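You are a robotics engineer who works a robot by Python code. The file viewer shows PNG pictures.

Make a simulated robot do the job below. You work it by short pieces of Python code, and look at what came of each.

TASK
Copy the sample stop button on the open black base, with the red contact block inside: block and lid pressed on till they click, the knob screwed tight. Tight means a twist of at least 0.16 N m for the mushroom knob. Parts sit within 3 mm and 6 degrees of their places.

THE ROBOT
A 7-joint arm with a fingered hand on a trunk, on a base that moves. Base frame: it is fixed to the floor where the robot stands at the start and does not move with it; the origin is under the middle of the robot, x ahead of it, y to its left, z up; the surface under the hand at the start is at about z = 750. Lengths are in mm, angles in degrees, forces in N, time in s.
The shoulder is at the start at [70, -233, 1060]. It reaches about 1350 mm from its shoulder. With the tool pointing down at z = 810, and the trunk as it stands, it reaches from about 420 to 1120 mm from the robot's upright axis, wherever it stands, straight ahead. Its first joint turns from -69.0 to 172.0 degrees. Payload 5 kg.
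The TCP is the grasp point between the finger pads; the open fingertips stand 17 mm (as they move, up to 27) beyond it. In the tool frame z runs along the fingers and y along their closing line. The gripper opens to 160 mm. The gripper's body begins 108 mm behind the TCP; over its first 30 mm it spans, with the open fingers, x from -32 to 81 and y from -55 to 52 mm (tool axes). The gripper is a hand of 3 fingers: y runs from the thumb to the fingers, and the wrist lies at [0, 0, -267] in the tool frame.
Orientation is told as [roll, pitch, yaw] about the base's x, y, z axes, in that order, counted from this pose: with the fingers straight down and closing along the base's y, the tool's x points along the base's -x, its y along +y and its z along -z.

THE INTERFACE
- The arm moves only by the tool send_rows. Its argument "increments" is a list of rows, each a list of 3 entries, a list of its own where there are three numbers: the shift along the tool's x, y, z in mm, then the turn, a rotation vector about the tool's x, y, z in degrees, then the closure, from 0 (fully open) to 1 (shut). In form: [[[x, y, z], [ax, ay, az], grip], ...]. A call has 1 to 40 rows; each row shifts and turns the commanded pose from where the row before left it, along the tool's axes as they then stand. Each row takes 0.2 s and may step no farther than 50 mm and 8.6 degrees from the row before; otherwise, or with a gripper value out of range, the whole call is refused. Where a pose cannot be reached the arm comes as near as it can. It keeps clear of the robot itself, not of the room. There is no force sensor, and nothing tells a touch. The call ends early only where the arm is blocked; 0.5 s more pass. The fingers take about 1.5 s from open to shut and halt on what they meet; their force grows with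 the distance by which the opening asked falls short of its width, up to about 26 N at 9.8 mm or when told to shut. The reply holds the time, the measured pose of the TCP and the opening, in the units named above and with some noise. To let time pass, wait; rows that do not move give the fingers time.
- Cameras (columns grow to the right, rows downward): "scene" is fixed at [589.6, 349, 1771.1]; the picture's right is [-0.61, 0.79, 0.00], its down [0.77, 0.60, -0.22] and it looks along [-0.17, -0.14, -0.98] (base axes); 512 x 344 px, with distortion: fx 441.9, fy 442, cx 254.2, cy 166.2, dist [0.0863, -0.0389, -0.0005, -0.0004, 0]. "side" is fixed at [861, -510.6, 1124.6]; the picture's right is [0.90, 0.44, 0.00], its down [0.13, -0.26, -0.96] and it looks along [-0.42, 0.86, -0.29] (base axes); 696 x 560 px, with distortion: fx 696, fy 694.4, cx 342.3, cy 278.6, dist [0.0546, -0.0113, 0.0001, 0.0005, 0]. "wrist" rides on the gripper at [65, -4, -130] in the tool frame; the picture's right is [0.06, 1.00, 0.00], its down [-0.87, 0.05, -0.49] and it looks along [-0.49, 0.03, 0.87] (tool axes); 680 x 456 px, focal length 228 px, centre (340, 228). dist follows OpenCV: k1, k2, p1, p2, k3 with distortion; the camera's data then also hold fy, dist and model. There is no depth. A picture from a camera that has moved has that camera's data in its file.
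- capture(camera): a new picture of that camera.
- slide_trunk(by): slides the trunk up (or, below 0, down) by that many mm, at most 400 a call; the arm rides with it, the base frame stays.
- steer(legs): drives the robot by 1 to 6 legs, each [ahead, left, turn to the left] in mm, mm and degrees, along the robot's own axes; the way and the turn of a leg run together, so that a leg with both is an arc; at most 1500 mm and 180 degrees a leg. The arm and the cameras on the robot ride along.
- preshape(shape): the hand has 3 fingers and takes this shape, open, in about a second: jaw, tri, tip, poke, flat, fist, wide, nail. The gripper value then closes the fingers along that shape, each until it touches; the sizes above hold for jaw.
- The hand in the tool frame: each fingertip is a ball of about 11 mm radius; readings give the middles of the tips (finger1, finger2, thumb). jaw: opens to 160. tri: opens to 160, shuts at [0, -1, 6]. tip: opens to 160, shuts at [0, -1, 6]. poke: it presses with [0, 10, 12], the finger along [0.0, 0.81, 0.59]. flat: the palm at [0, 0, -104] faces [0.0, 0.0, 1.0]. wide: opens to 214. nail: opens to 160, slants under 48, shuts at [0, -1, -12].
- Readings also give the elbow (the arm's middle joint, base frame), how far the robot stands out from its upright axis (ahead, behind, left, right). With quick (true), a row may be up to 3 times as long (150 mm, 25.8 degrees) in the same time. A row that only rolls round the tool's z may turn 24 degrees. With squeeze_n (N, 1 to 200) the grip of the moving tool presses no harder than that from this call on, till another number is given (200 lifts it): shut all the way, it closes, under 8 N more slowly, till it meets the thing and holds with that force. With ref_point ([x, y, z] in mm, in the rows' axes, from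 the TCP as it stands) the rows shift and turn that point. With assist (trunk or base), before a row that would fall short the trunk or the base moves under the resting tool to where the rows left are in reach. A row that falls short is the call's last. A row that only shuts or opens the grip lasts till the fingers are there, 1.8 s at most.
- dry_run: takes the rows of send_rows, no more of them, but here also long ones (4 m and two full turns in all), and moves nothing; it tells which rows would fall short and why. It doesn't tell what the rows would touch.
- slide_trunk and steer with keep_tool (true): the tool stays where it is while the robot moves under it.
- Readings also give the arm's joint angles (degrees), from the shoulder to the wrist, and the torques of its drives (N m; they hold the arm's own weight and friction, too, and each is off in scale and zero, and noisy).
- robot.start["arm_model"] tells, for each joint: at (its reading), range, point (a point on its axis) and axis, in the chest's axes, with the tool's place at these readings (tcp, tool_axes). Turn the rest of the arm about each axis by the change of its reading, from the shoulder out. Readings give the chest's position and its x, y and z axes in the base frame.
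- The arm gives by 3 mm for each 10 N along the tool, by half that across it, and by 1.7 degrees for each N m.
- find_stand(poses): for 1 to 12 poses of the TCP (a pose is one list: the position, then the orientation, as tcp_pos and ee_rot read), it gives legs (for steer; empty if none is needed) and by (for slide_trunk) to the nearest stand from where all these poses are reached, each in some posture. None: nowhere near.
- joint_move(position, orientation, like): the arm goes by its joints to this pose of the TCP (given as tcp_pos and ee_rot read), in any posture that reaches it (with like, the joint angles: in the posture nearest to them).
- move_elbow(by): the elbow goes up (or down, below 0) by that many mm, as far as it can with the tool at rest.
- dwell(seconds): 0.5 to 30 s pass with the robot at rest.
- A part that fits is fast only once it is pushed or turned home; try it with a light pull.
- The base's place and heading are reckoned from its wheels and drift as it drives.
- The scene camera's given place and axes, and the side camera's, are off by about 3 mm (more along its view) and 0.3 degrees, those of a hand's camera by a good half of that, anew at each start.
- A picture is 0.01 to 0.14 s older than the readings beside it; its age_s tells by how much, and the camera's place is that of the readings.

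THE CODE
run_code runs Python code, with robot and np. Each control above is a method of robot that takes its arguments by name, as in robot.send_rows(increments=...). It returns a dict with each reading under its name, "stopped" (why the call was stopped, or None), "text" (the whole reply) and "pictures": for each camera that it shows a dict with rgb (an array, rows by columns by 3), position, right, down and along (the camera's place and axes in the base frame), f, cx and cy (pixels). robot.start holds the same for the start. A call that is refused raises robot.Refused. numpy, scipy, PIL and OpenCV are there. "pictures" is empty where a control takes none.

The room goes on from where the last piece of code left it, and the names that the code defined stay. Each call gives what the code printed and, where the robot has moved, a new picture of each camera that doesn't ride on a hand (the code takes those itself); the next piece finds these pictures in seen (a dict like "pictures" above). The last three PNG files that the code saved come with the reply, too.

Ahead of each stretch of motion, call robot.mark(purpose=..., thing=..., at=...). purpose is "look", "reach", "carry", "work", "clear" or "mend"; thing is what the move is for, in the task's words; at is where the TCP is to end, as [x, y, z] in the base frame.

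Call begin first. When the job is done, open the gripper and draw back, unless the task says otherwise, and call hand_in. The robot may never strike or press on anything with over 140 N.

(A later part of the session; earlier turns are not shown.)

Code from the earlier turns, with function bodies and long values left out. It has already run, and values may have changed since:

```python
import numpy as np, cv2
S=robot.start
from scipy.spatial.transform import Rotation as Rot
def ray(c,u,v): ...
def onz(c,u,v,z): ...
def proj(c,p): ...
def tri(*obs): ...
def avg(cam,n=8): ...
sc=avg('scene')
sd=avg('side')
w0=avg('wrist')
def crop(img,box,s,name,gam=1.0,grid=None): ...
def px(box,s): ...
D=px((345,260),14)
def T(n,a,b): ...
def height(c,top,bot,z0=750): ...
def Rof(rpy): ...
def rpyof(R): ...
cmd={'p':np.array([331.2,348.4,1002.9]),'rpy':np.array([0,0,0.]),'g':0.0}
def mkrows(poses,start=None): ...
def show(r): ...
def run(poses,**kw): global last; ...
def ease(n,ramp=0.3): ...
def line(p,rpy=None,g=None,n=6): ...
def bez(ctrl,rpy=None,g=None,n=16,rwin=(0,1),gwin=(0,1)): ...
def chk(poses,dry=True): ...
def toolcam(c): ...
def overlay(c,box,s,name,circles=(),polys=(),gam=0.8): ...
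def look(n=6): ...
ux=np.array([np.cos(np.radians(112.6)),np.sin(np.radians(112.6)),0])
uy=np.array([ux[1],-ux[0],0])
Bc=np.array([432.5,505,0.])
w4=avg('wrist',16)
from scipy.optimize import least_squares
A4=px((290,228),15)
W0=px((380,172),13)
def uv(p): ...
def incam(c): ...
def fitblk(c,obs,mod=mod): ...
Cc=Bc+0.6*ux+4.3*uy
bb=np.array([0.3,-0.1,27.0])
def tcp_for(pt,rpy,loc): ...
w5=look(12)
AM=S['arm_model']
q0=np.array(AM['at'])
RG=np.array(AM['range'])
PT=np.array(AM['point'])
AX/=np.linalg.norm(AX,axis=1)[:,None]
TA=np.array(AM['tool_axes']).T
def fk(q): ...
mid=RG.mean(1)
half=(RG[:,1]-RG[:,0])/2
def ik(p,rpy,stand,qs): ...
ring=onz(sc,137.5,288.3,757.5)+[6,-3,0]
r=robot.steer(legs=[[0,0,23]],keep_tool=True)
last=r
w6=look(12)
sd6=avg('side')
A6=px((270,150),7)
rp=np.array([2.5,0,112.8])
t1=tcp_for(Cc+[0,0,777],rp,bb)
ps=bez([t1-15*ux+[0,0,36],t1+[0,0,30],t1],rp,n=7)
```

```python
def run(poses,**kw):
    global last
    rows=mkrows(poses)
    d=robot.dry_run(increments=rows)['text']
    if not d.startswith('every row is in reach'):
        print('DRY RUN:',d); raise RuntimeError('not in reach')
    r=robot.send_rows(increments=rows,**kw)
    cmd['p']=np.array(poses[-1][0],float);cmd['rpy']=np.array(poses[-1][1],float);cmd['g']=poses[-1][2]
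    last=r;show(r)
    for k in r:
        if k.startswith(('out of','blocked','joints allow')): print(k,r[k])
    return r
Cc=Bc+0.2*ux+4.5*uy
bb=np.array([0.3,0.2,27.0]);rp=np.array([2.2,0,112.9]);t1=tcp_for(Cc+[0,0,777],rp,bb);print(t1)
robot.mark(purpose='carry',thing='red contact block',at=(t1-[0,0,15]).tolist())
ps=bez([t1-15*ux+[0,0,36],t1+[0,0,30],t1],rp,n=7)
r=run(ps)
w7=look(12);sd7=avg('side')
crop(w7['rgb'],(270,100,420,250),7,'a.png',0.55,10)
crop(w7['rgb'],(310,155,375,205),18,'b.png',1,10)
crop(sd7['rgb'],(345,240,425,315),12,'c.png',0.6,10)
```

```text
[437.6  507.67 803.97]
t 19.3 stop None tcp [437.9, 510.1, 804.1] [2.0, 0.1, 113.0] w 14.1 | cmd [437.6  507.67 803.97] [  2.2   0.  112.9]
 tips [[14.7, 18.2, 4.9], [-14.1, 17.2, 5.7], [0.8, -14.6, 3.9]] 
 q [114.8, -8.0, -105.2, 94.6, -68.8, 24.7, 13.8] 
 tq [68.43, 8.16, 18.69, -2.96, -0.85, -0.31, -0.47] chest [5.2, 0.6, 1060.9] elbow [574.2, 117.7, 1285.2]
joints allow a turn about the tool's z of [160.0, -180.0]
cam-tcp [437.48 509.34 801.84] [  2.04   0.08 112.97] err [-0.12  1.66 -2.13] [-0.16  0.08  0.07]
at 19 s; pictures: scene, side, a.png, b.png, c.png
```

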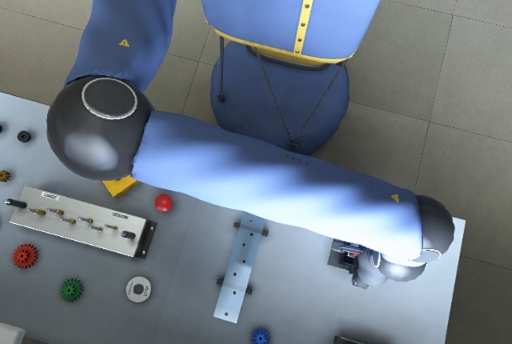

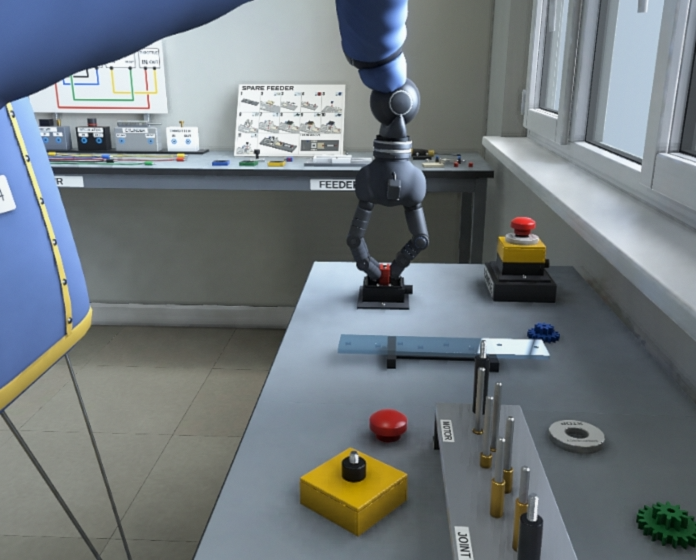

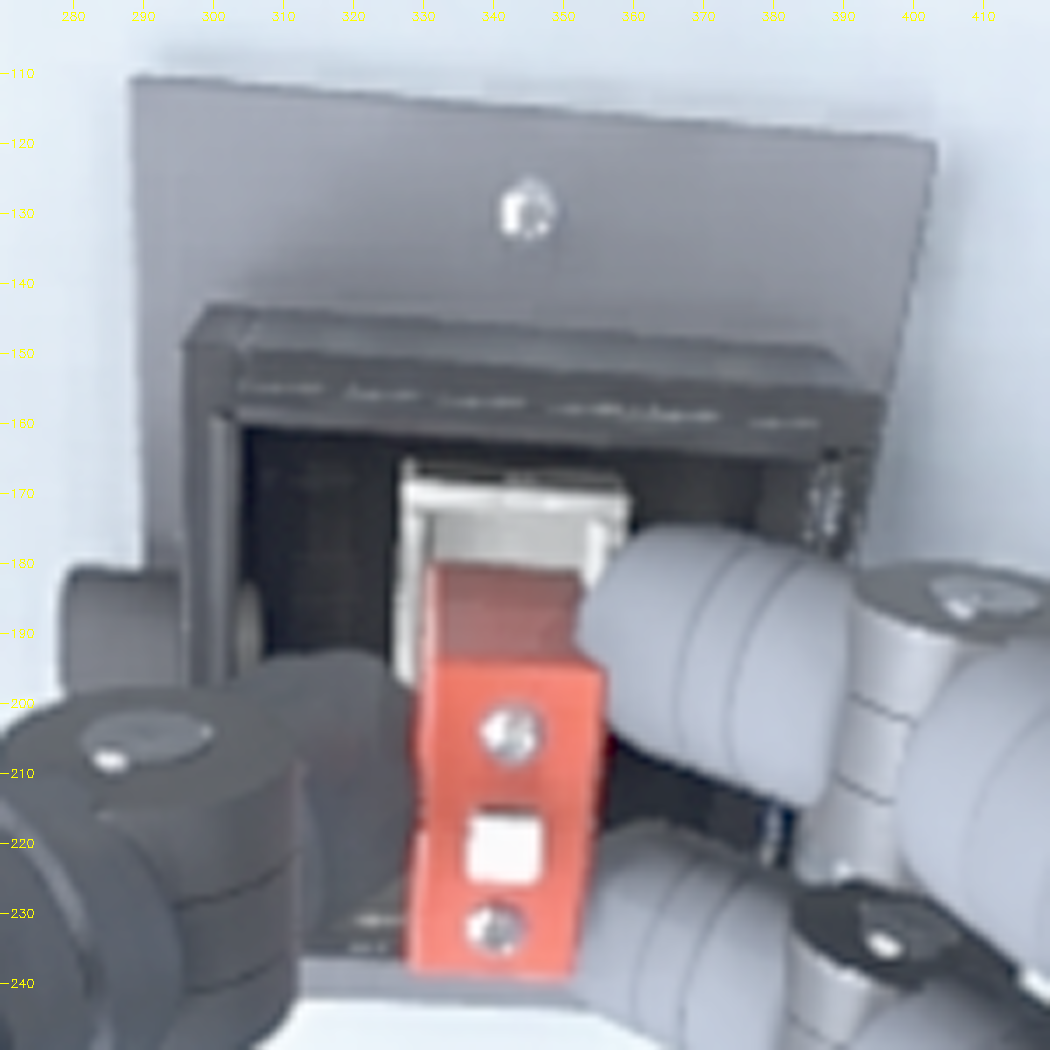

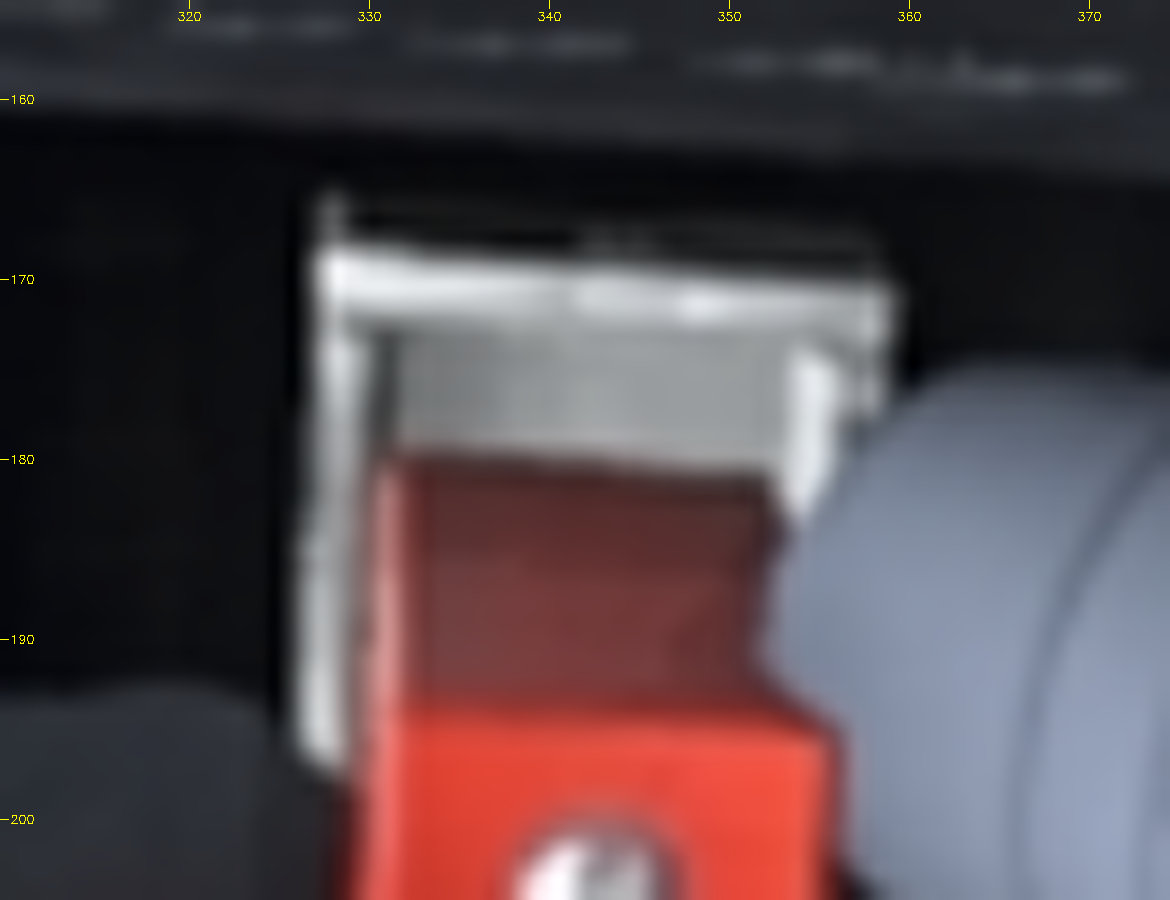

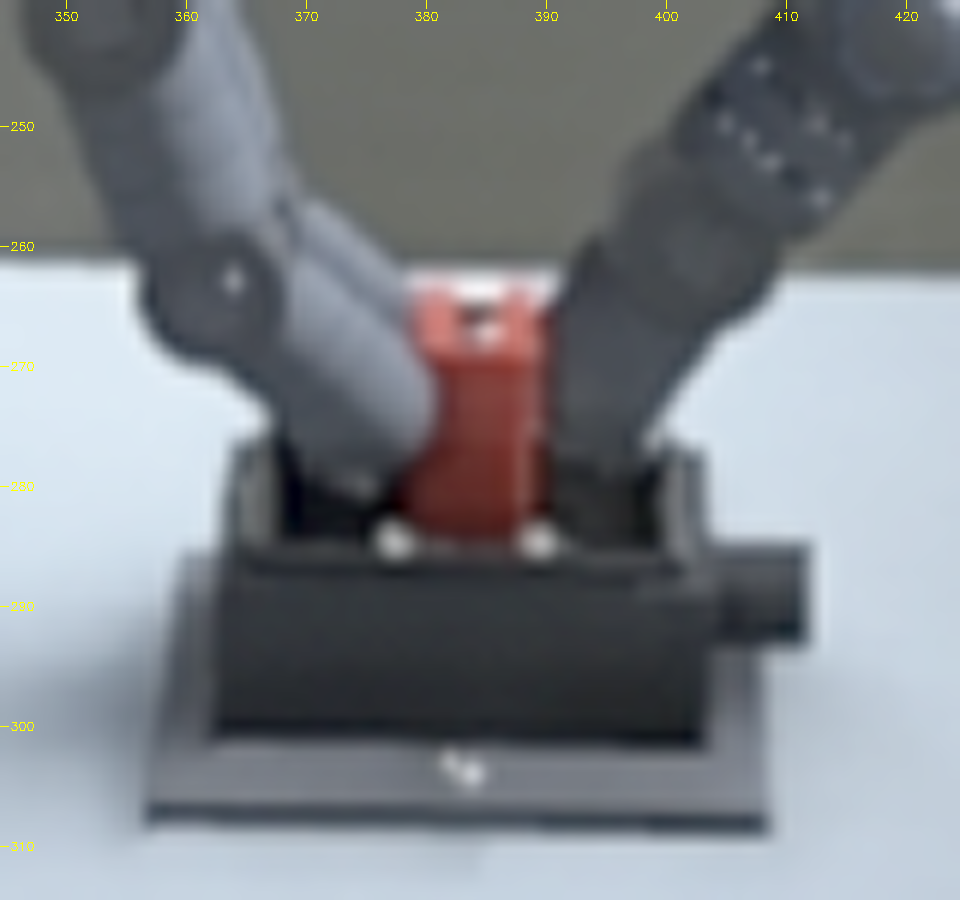

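```python
A7=px((270,100),7);B7=px((310,155),18)
names=['cu','cv','yaw','zp','PL','PW','S','hs','CL','CW','hc','hf']
x0=np.array([0,4.5,0,752.5,54.3,41.3,33,23,20.5,12.5,15.5,5.])
def bpt(x,kind,su,sv):
    cu,cv,yaw,zp,PL,PW,S_,hs,CL,CW,hc,hf=x[:12]
    l={'plate':(PL,PW,0),'sh':(S_,S_,hs),'bot':(S_,S_,0),'cr':(CL,CW,hc),'crb':(CL,CW,hf)}[kind]
    a=np.radians(112.6+yaw);e1=np.array([np.cos(a),np.sin(a),0]);e2=np.array([e1[1],-e1[0],0])
    return Bc+cu*ux+cv*uy+su*l[0]*e1+sv*l[1]*e2+[0,0,zp+l[2]]
OBS=[(w7,[('plate',-1,1,A7(131,77)),('plate',-1,-1,A7(936,146)),('sh',-1,1,A7(183,345)),('sh',-1,-1,A7(888,400)),('bot',-1,1,A7(212,305)),('bot',-1,-1,A7(825,348)),('cr',-1,1,B7(315,245)),('cr',-1,-1,B7(895,287)),('crb',-1,1,B7(320,195)),('crb',-1,-1,B7(875,238))]),
(w6,[('plate',-1,1,A6(160,226)),('plate',1,1,A6(178,830)),('plate',1,-1,A6(650,851)),('cr',1,1,A6(339,733)),('cr',1,-1,A6(500,742))]),
(w4,[('plate',1,1,A4(92,808)),('plate',1,-1,A4(1078,862)),('sh',1,1,A4(130,820)),('sh',1,-1,A4(1020,868)),('cr',1,1,A4(422,640)),('cr',1,-1,A4(760,650))]),
(w0,[('plate',-1,-1,W0(110,355)),('plate',1,-1,W0(918,122)),('plate',-1,1,W0(228,848)),('plate',1,1,W0(975,645)),('cr',1,1,W0(753,600)),('cr',-1,1,W0(455,680)),('bot',-1,-1,W0(280,380)),('sh',-1,-1,W0(322,440)),('sh',1,-1,W0(833,290))]),
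(sd,[('plate',-1,-1,D(168,657)),('plate',-1,1,D(897,670)),('plate',1,-1,D(213,368)),('bot',-1,-1,D(246,585)),('bot',-1,1,D(825,595)),('sh',-1,-1,D(252,398)),('sh',1,-1,D(272,236)),('sh',1,1,D(822,246)),('cr',1,-1,D(437,327)),('cr',1,1,D(655,328))])]
def adj(c,d):
    c=dict(c);c['position']=c['position']+d[:3];R=Rot.from_rotvec(d[3:],degrees=True).as_matrix()
    for k in('right','down','along'):c[k]=R@c[k]
    return c
def f(x):
    res=[]
    for i,(c,ob) in enumerate(OBS):
        d=x[12+6*i:18+6*i];ca=adj(c,d)
        for k,a,b,p in ob: res+=list((proj(ca,bpt(x,k,a,b))[0]-p)/0.4)
        res+=list(d/([1.2]*3+[0.12]*3 if c is not sd else [3.5]*3+[.3]*3))
    return np.array(res)
s=least_squares(f,np.r_[x0,np.zeros(30)]);XB=s.x[:12]
print(dict(zip(names,s.x[:12].round(2))));print(s.x[12:].reshape(-1,6));print(np.sqrt(np.mean(s.fun**2)),np.abs(s.fun).max())
w7a=adj(w7,s.x[12:18]);pt,Rt=toolcam(w7a);print('tcp',pt,rpyof(Rt))
nb=np.array([onz(w7a,*B7(*a),(pt+Rt@[15.5,0,27])[2]) for a in((385,452),(770,472))])
print('block near bottom corners',[uv(p) for p in nb],uv(nb.mean(0)+15.6*ux))
print('by bb',uv(pt+Rt@bb))
print('pocket',[uv(onz(w7a,*B7(*a),XB[3]+XB[10])) for a in((365,318),(830,345),(350,600))])
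print('lip in',[uv(onz(w7a,*A7(*a),XB[3]+28)) for a in((238,422),(812,462),(212,415),(238,640),(212,640))])
```

```text
{'cu': np.float64(0.93), 'cv': np.float64(3.93), 'yaw': np.float64(-0.48), 'zp': np.float64(751.13), 'PL': np.float64(54.59), 'PW': np.float64(41.5), 'S': np.float64(33.53), 'hs': np.float64(23.81), 'CL': np.float64(20.19), 'CW': np.float64(12.15), 'hc': np.float64(16.28), 'hf': np.float64(7.41)}
[[ 0.07 -0.33  0.72 -0.02  0.02  0.03]
 [-0.43 -0.27 -0.01 -0.01  0.01 -0.03]
 [-0.53  0.49 -0.71  0.01 -0.02 -0.  ]
 [ 0.73  0.31  0.3   0.02 -0.06  0.01]
 [ 1.28 -1.69 -2.58 -0.15  0.05 -0.13]]
0.8078876304105598 3.2157236991803018
tcp [437.48 508.94 802.55] [  2.06   0.09 113.  ]
block near bottom corners [array([-13.75,  12.79, 775.59]), array([-13.84,  -2.36, 775.59])] [  1.81   5.22 775.59]
by bb [  1.37   4.94 775.58]
pocket [array([-16.69,  13.75, 767.41]), array([-16.72,  -5.22, 767.41]), array([ -4.74,  13.8 , 767.41])]
lip in [array([-27.14,  31.47, 779.13]), array([-26.76, -23.33, 779.13]), array([-27.63,  33.88, 779.13]), array([ -5.58,  31.64, 779.13]), array([ -5.43,  34.23, 779.13])]
at 19 s; pictures: none, as the robot has not moved
```

```python
p=cmd['p']-0.8*ux-1.0*uy;rp=cmd['rpy']+[-0.2,0,-0.5]
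robot.mark(purpose='carry',thing='red contact block',at=(p-[0,0,14]).tolist())
r=run([(p-[0,0,z],rp,1) for z in(2,5,8,11,14)])
w8=look(8);sd8=avg('side')
crop(w8['rgb'],(270,100,420,250),7,'a.png',0.55,10)
crop(w8['rgb'],(310,150,375,200),18,'b.png',0.8,10)
crop(sd8['rgb'],(345,240,425,315),12,'c.png',0.6,10)
```

```text
t 20.6 stop None tcp [437.7, 506.7, 791.2] [2.0, 0.1, 112.5] w 14.3 | cmd [436.98 506.55 789.97] [  2.    0.  112.4]
 tips [[14.7, 18.2, 4.9], [-14.1, 17.2, 5.7], [0.8, -14.6, 3.9]] 
 q [113.9, -8.1, -105.6, 94.9, -68.6, 23.7, 14.5] 
 tq [66.21, 7.08, 18.06, -2.84, -0.07, -0.51, -0.37] chest [5.2, 0.1, 1060.9] elbow [576.0, 118.1, 1274.4]
joints allow a turn about the tool's z of [160.0, -180.0]
cam-tcp [437.58 507.16 790.76] [  2.12   0.07 112.49] err [0.59 0.61 0.79] [0.12 0.07 0.09]
at 21 s; pictures: scene, side, a.png, b.png, c.png
```

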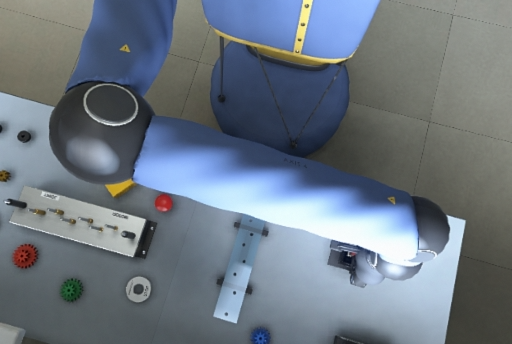

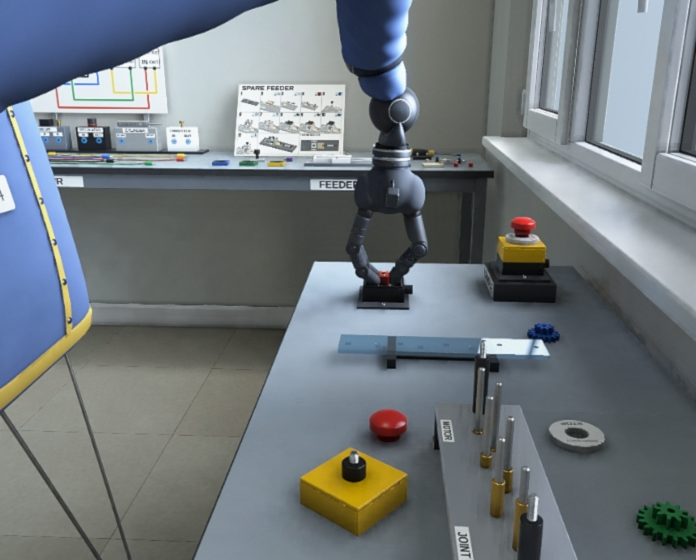

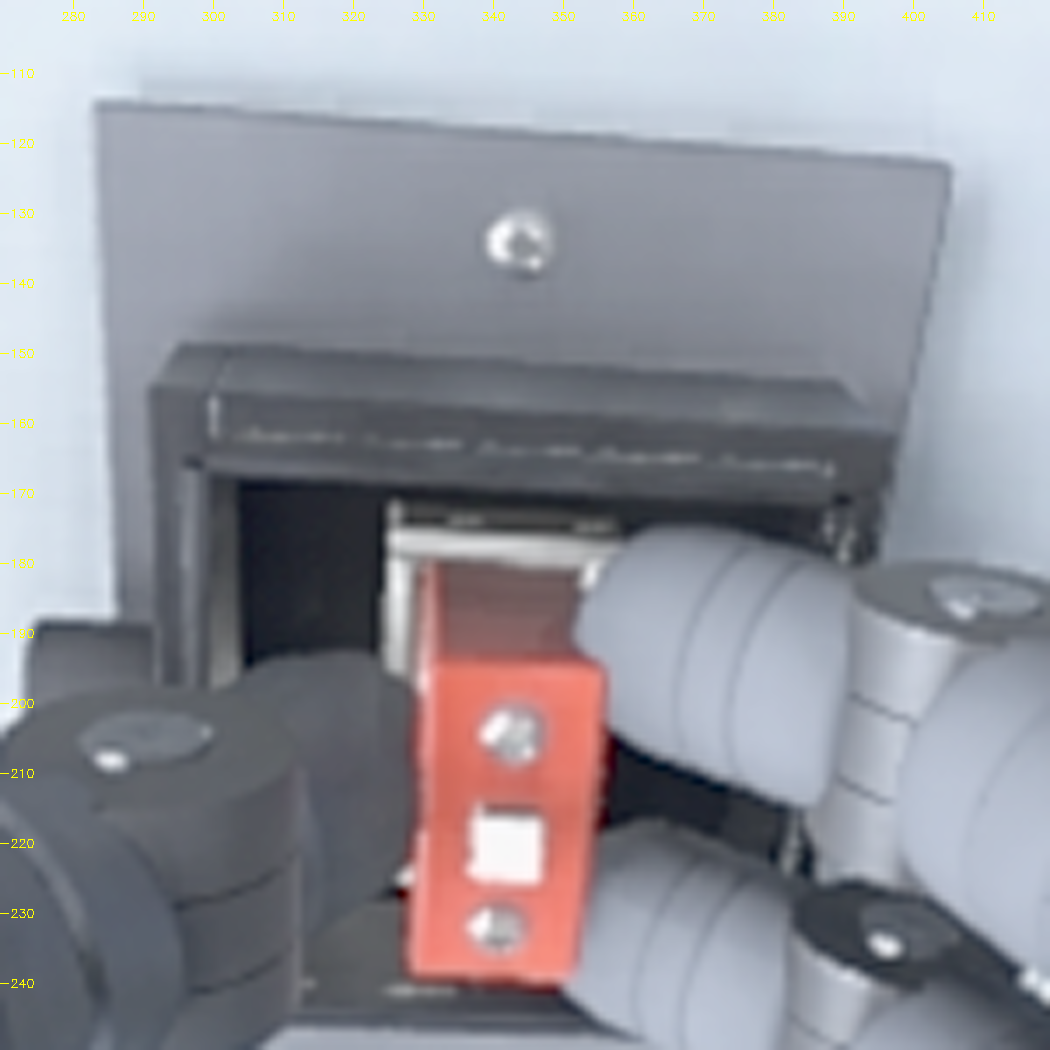

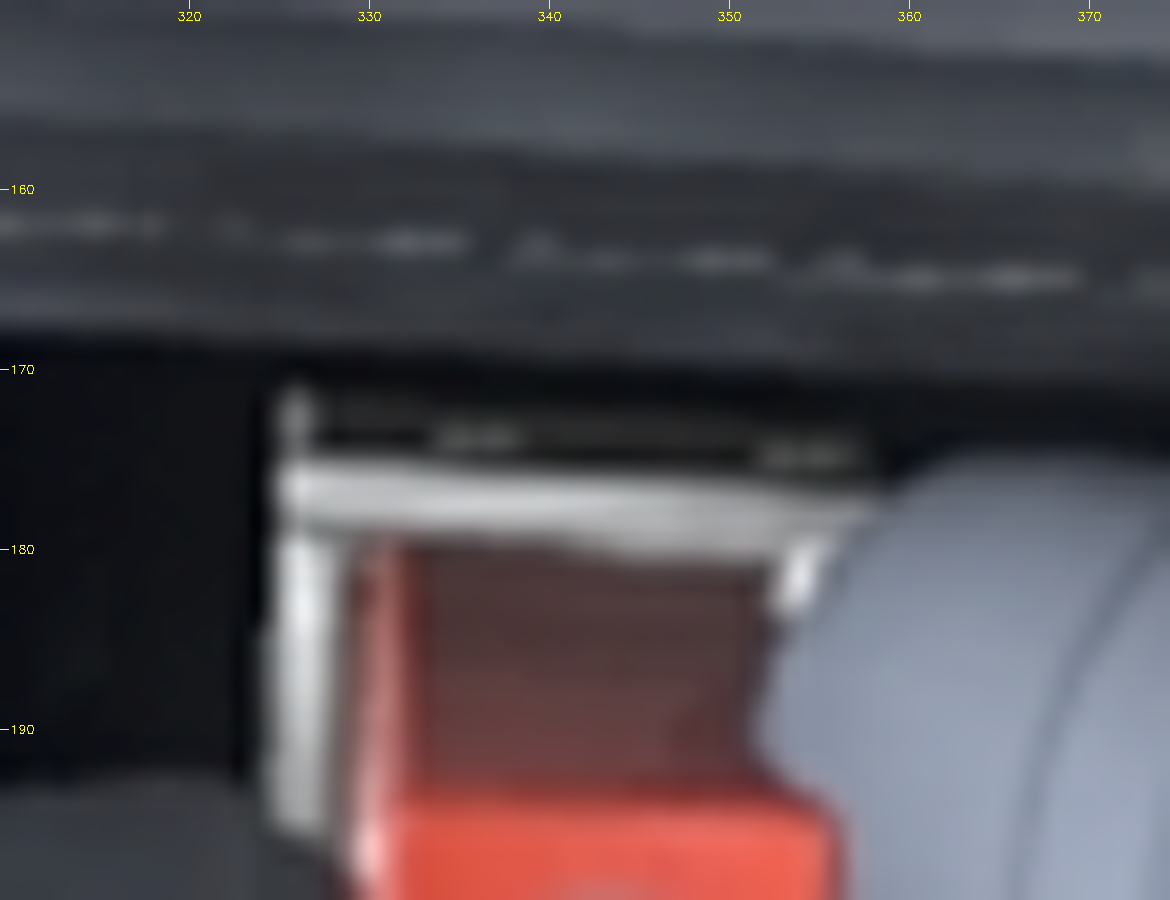

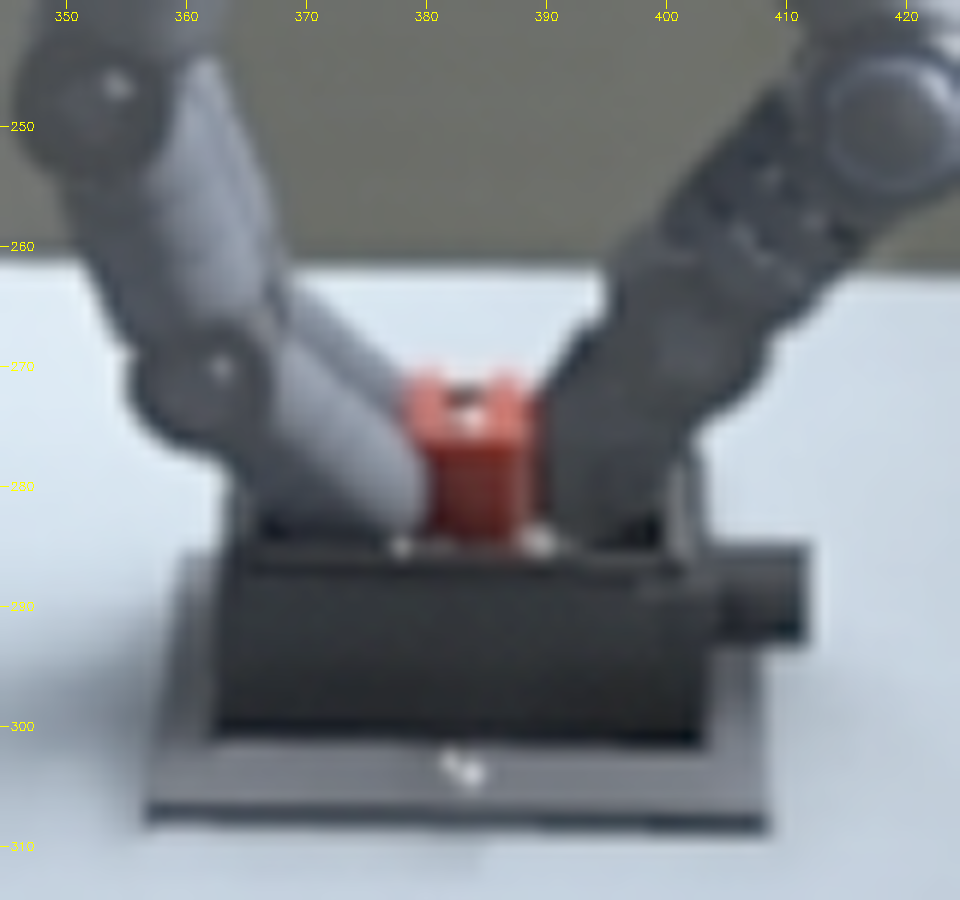

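```python
from scipy.ndimage import map_coordinates
def edgepts(c,P0,P1,n=25,win=3.0,chan=None,sign=0):
    g=c['rgb'].astype(float).mean(2) if chan is None else chan(c['rgb'].astype(float))
    a,b=proj(c,[P0,P1]);d=(b-a)/np.linalg.norm(b-a);nn=np.array([-d[1],d[0]]);out=[]
    t=np.arange(-win,win+.01,.1)
    for s_ in np.linspace(0,1,n):
        q=a+(b-a)*s_
        pr=np.mean([map_coordinates(g,[(q+k*d)[1]+t*nn[1],(q+k*d)[0]+t*nn[0]],order=3,mode='nearest') for k in(-.5,.5)],0)
        gr=np.gradient(pr);gr=np.abs(gr) if sign==0 else sign*gr
        i=np.argmax(gr)
        if 0<i<len(t)-1: out.append(q+t[i]*nn)
    return np.array(out)
def linres(c,P0,P1,pts):
    a,b=proj(c,[P0,P1]);d=(b-a)/np.linalg.norm(b-a);return (pts-a)@np.array([-d[1],d[0]])
def locate(c,fr=0.22):
    NL,NR,FL,FR=[bpt(XB,'plate',a,b) for a,b in((-1,1),(-1,-1),(1,1),(1,-1))]
    segs=[(NL+.05*(NR-NL),NL+.95*(NR-NL)),(NL+.02*(FL-NL),NL+fr*(FL-NL)),(NR+.02*(FR-NR),NR+fr*(FR-NR))]
    d=np.zeros(4)
    mk=lambda d:adj(c,np.r_[d[:3],0,0,d[3]])
    for win in(5,2.5):
        E_=[edgepts(mk(d),a,b,win=win) for a,b in segs]
        s=least_squares(lambda d:np.concatenate([linres(mk(d),a,b,e) for (a,b),e in zip(segs,E_)]),d,loss='soft_l1',f_scale=.3);d=s.x
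    ca=mk(d);pt,Rt=toolcam(ca);print('located tcp uv',uv(pt),rpyof(Rt),'rms',np.sqrt(np.mean(s.fun**2)).round(2),'cmd uv',uv(cmd['p']));return ca
locate(w7);locate(w8)
robot.mark(purpose='work',thing='red contact block',at=(cmd['p']-[0,0,6]).tolist())
p=cmd['p'].copy();r=run([(p-[0,0,z],rp,1) for z in(2,4,6)])
w9=look(8);sd9=avg('side');locate(w9)
crop(w9['rgb'],(270,100,420,250),7,'a.png',0.55,10)
crop(sd9['rgb'],(345,240,425,315),12,'c.png',0.6,10)
```

```text
located tcp uv [  2.29   6.34 801.52] [  2.04   0.08 112.82] rms 0.14 cmd uv [ -0.29   4.73 789.97]
located tcp uv [  0.84   5.3  789.7 ] [  2.12   0.07 112.37] rms 0.17 cmd uv [ -0.29   4.73 789.97]
t 21.4 stop None tcp [437.9, 507.6, 790.6] [1.9, 0.0, 112.6] w 15.1 | cmd [436.98 506.55 783.97] [  2.    0.  112.4]
 tips [[14.7, 18.2, 4.9], [-15.1, 17.7, 4.8], [0.8, -14.6, 3.9]] 
 q [113.8, -8.0, -105.6, 95.0, -68.5, 23.4, 14.5] 
 tq [54.18, 3.97, 10.28, -1.06, -0.19, -0.5, -0.45] chest [3.5, -0.3, 1059.9] elbow [579.5, 118.5, 1274.6]
joints allow a turn about the tool's z of [160.0, -180.0]
cam-tcp [436.75 506.92 791.51] [  1.9   -0.09 112.43] err [-0.24  0.37  7.54] [-0.1  -0.09  0.03]
located tcp uv [  0.74   5.36 788.84] [  1.9   -0.09 112.39] rms 0.18 cmd uv [ -0.29   4.73 783.97]
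at 21 s; pictures: scene, side, a.png, c.png
```

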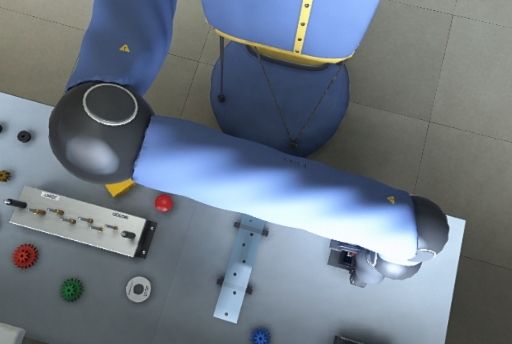

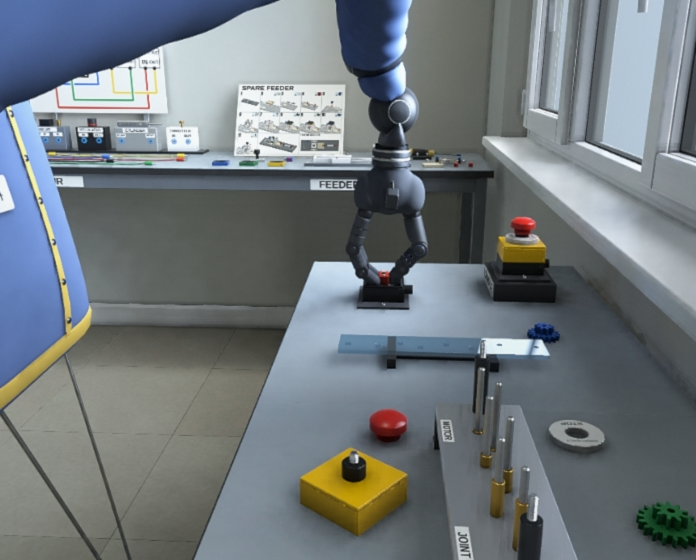

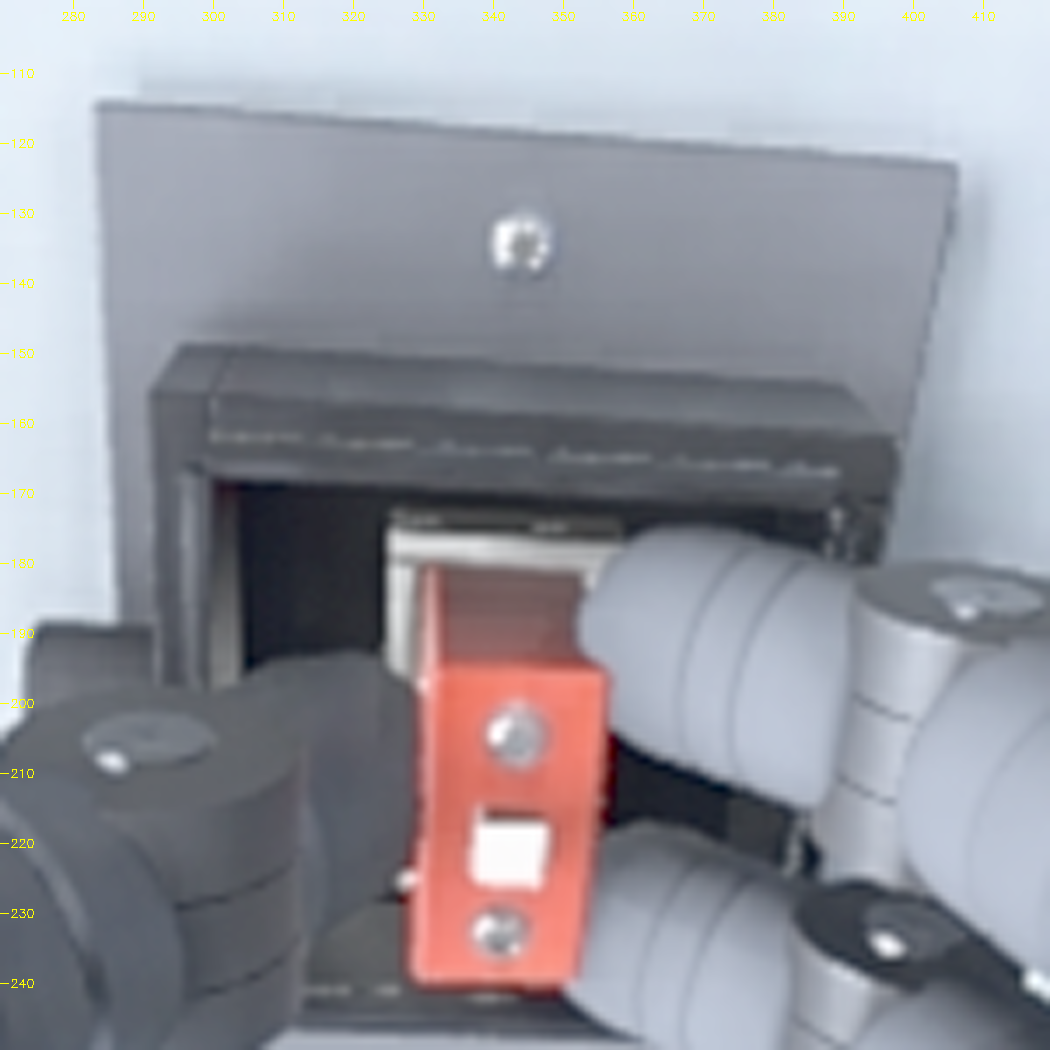

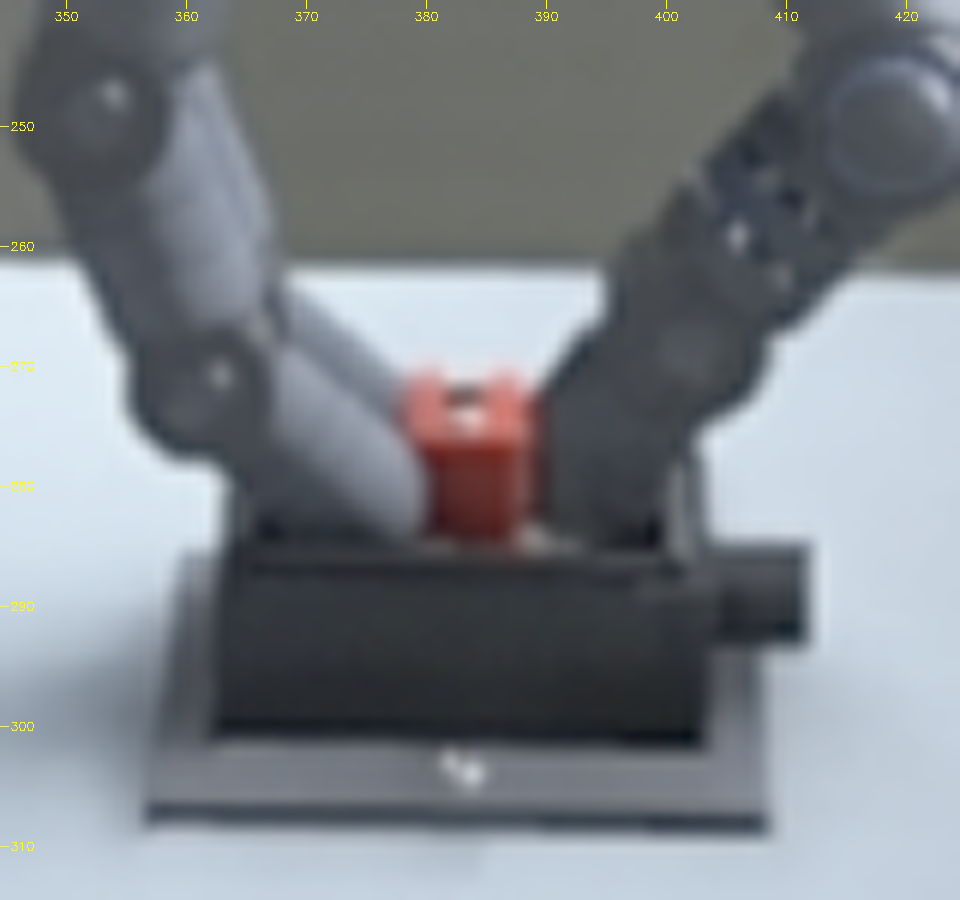

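```python
robot.mark(purpose='work',thing='red contact block',at=(cmd['p']-[0,0,5]).tolist())
p=cmd['p'].copy();r=run([(p-[0,0,z],rp,1) for z in(2.5,5)],squeeze_n=26)
w10=look(8);sd10=avg('side');locate(w10)
crop(w10['rgb'],(270,100,420,250),7,'a.png',0.55,10)
crop(sd10['rgb'],(345,240,425,315),12,'c.png',0.6,10)
```

```text
t 22.0 stop None tcp [438.0, 506.6, 788.3] [1.9, -0.1, 112.5] w 16.2 | cmd [436.98 506.55 778.97] [  2.    0.  112.4]
 tips [[14.7, 18.2, 4.9], [-15.1, 17.7, 4.8], [0.4, -14.3, 3.5]] 
 q [113.6, -8.1, -105.7, 94.8, -68.5, 23.4, 14.4] 
 tq [46.87, 2.45, 5.07, 0.55, -0.22, -0.49, -0.45] chest [3.3, -0.3, 1060.8] elbow [577.3, 117.5, 1275.1]
joints allow a turn about the tool's z of [160.0, -180.0]
cam-tcp [438.27 507.48 789.33] [  1.85  -0.11 112.31] err [ 1.28  0.93 10.36] [-0.15 -0.11 -0.09]
located tcp uv [  0.77   5.81 787.92] [  1.85  -0.11 112.35] rms 0.16 cmd uv [ -0.29   4.73 778.97]
at 22 s; pictures: scene, side, a.png, c.png
```

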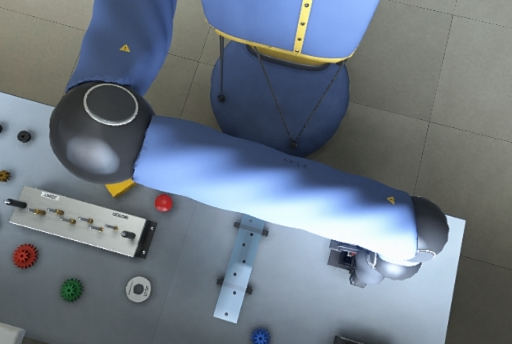

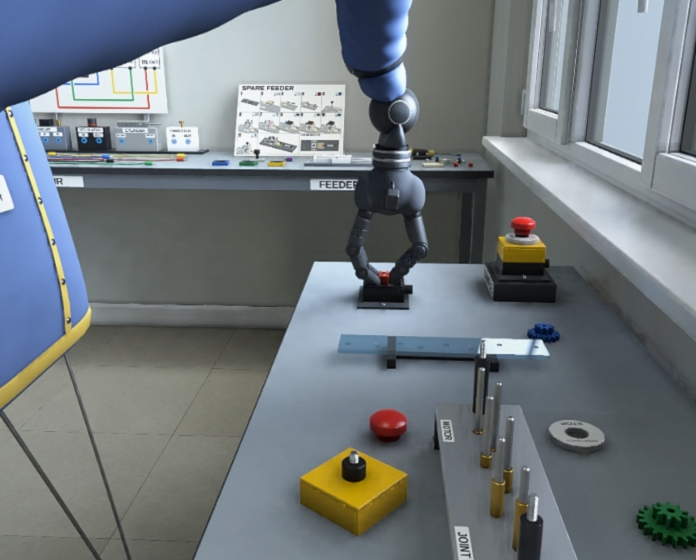

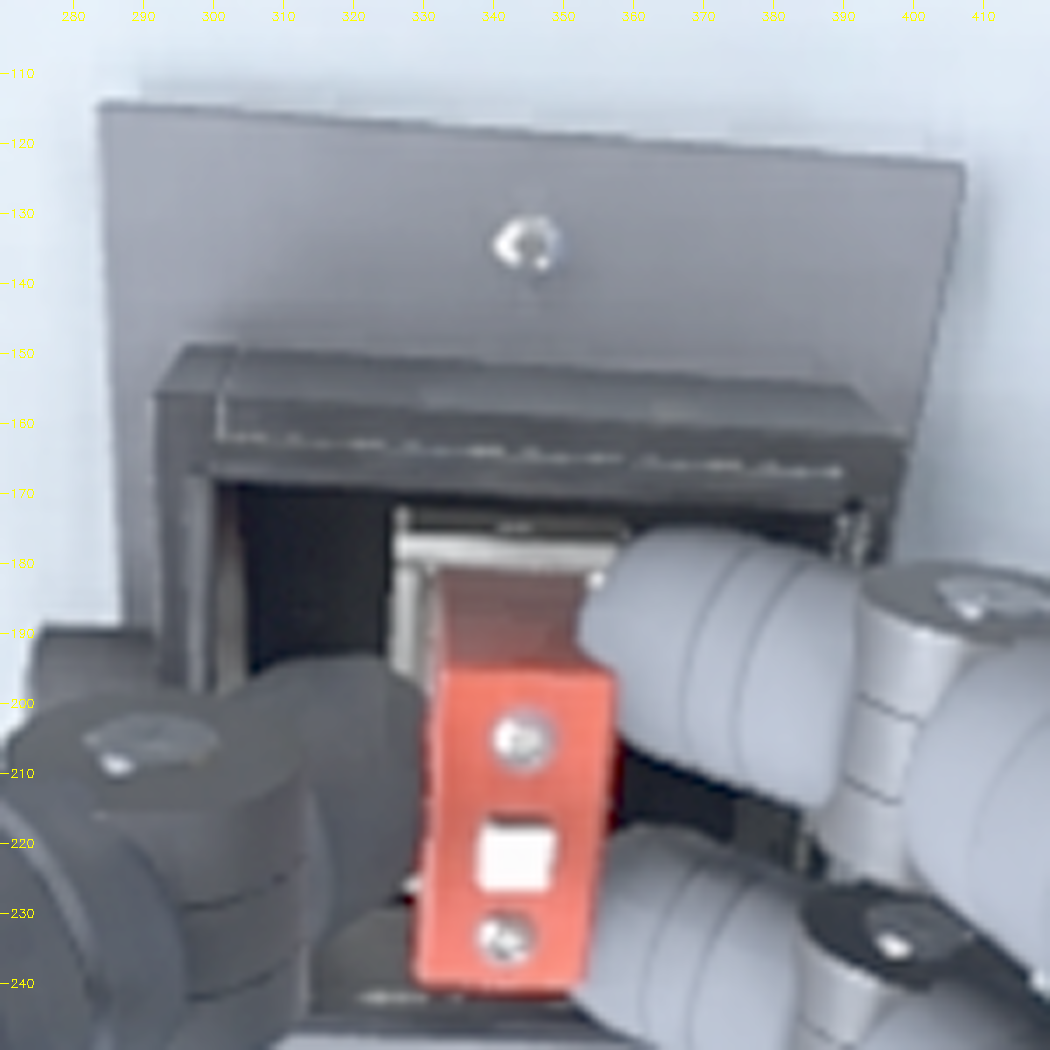

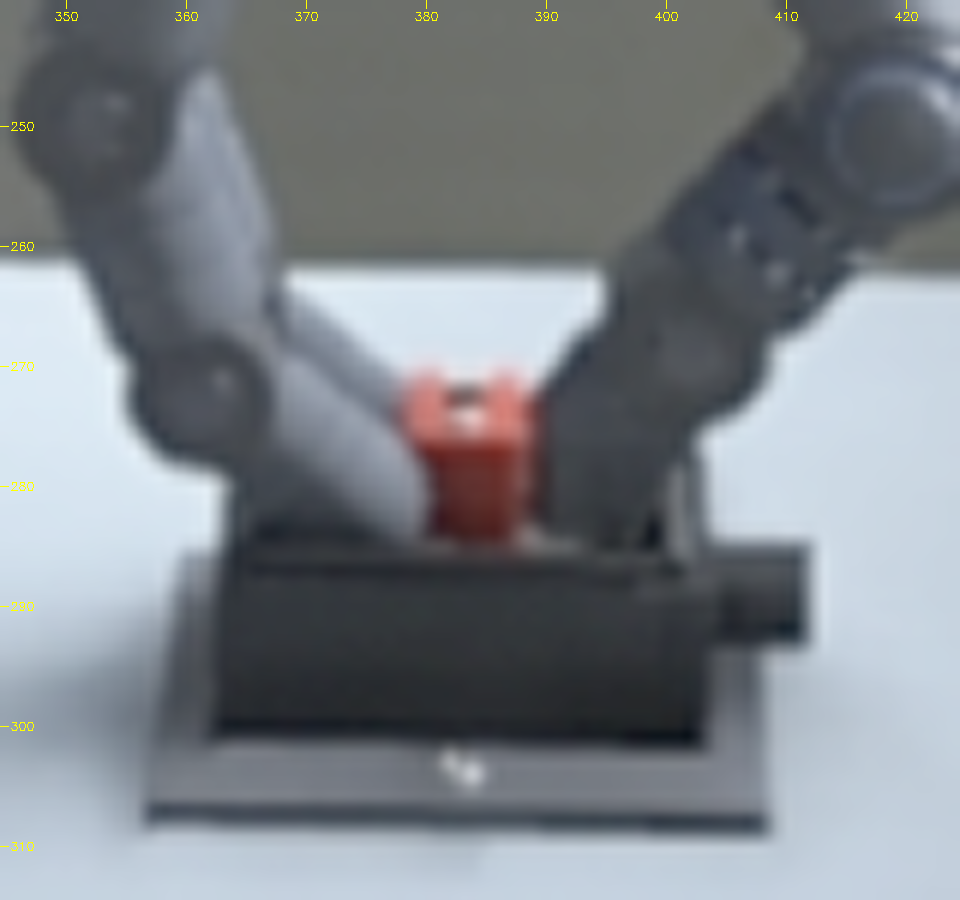

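```python
p=cmd['p'].copy()
robot.mark(purpose='work',thing='red contact block',at=[p[0],p[1],794])
r=run([(np.array([p[0],p[1],z]),rp,1) for z in(784,789,792.5,794)])
w11=look(8);sd11=avg('side');locate(w11)
crop(w11['rgb'],(270,100,420,250),7,'a.png',0.55,10)
crop(sd11['rgb'],(345,240,425,315),12,'c.png',0.6,10)
```

```text
t 23.0 stop None tcp [438.5, 507.9, 790.9] [2.0, 0.2, 112.5] w 15.0 | cmd [436.98 506.55 794.  ] [  2.    0.  112.4]
 tips [[14.7, 18.2, 4.9], [-15.1, 17.7, 4.8], [0.6, -14.4, 4.7]] 
 q [113.8, -8.0, -105.4, 94.8, -68.8, 23.8, 14.4] 
 tq [73.03, 6.9, 24.24, -3.79, 0.51, -0.11, -0.42] chest [6.2, 2.6, 1059.8] elbow [578.5, 117.9, 1272.5]
joints allow a turn about the tool's z of [160.0, -180.0]
cam-tcp [438.37 508.5  790.77] [  2.18   0.16 112.36] err [ 1.38  1.95 -3.23] [ 0.18  0.16 -0.04]
located tcp uv [  0.91   5.78 789.33] [  2.18   0.16 112.37] rms 0.17 cmd uv [ -0.29   4.73 794.  ]
at 23 s; pictures: scene, side, a.png, c.png
```

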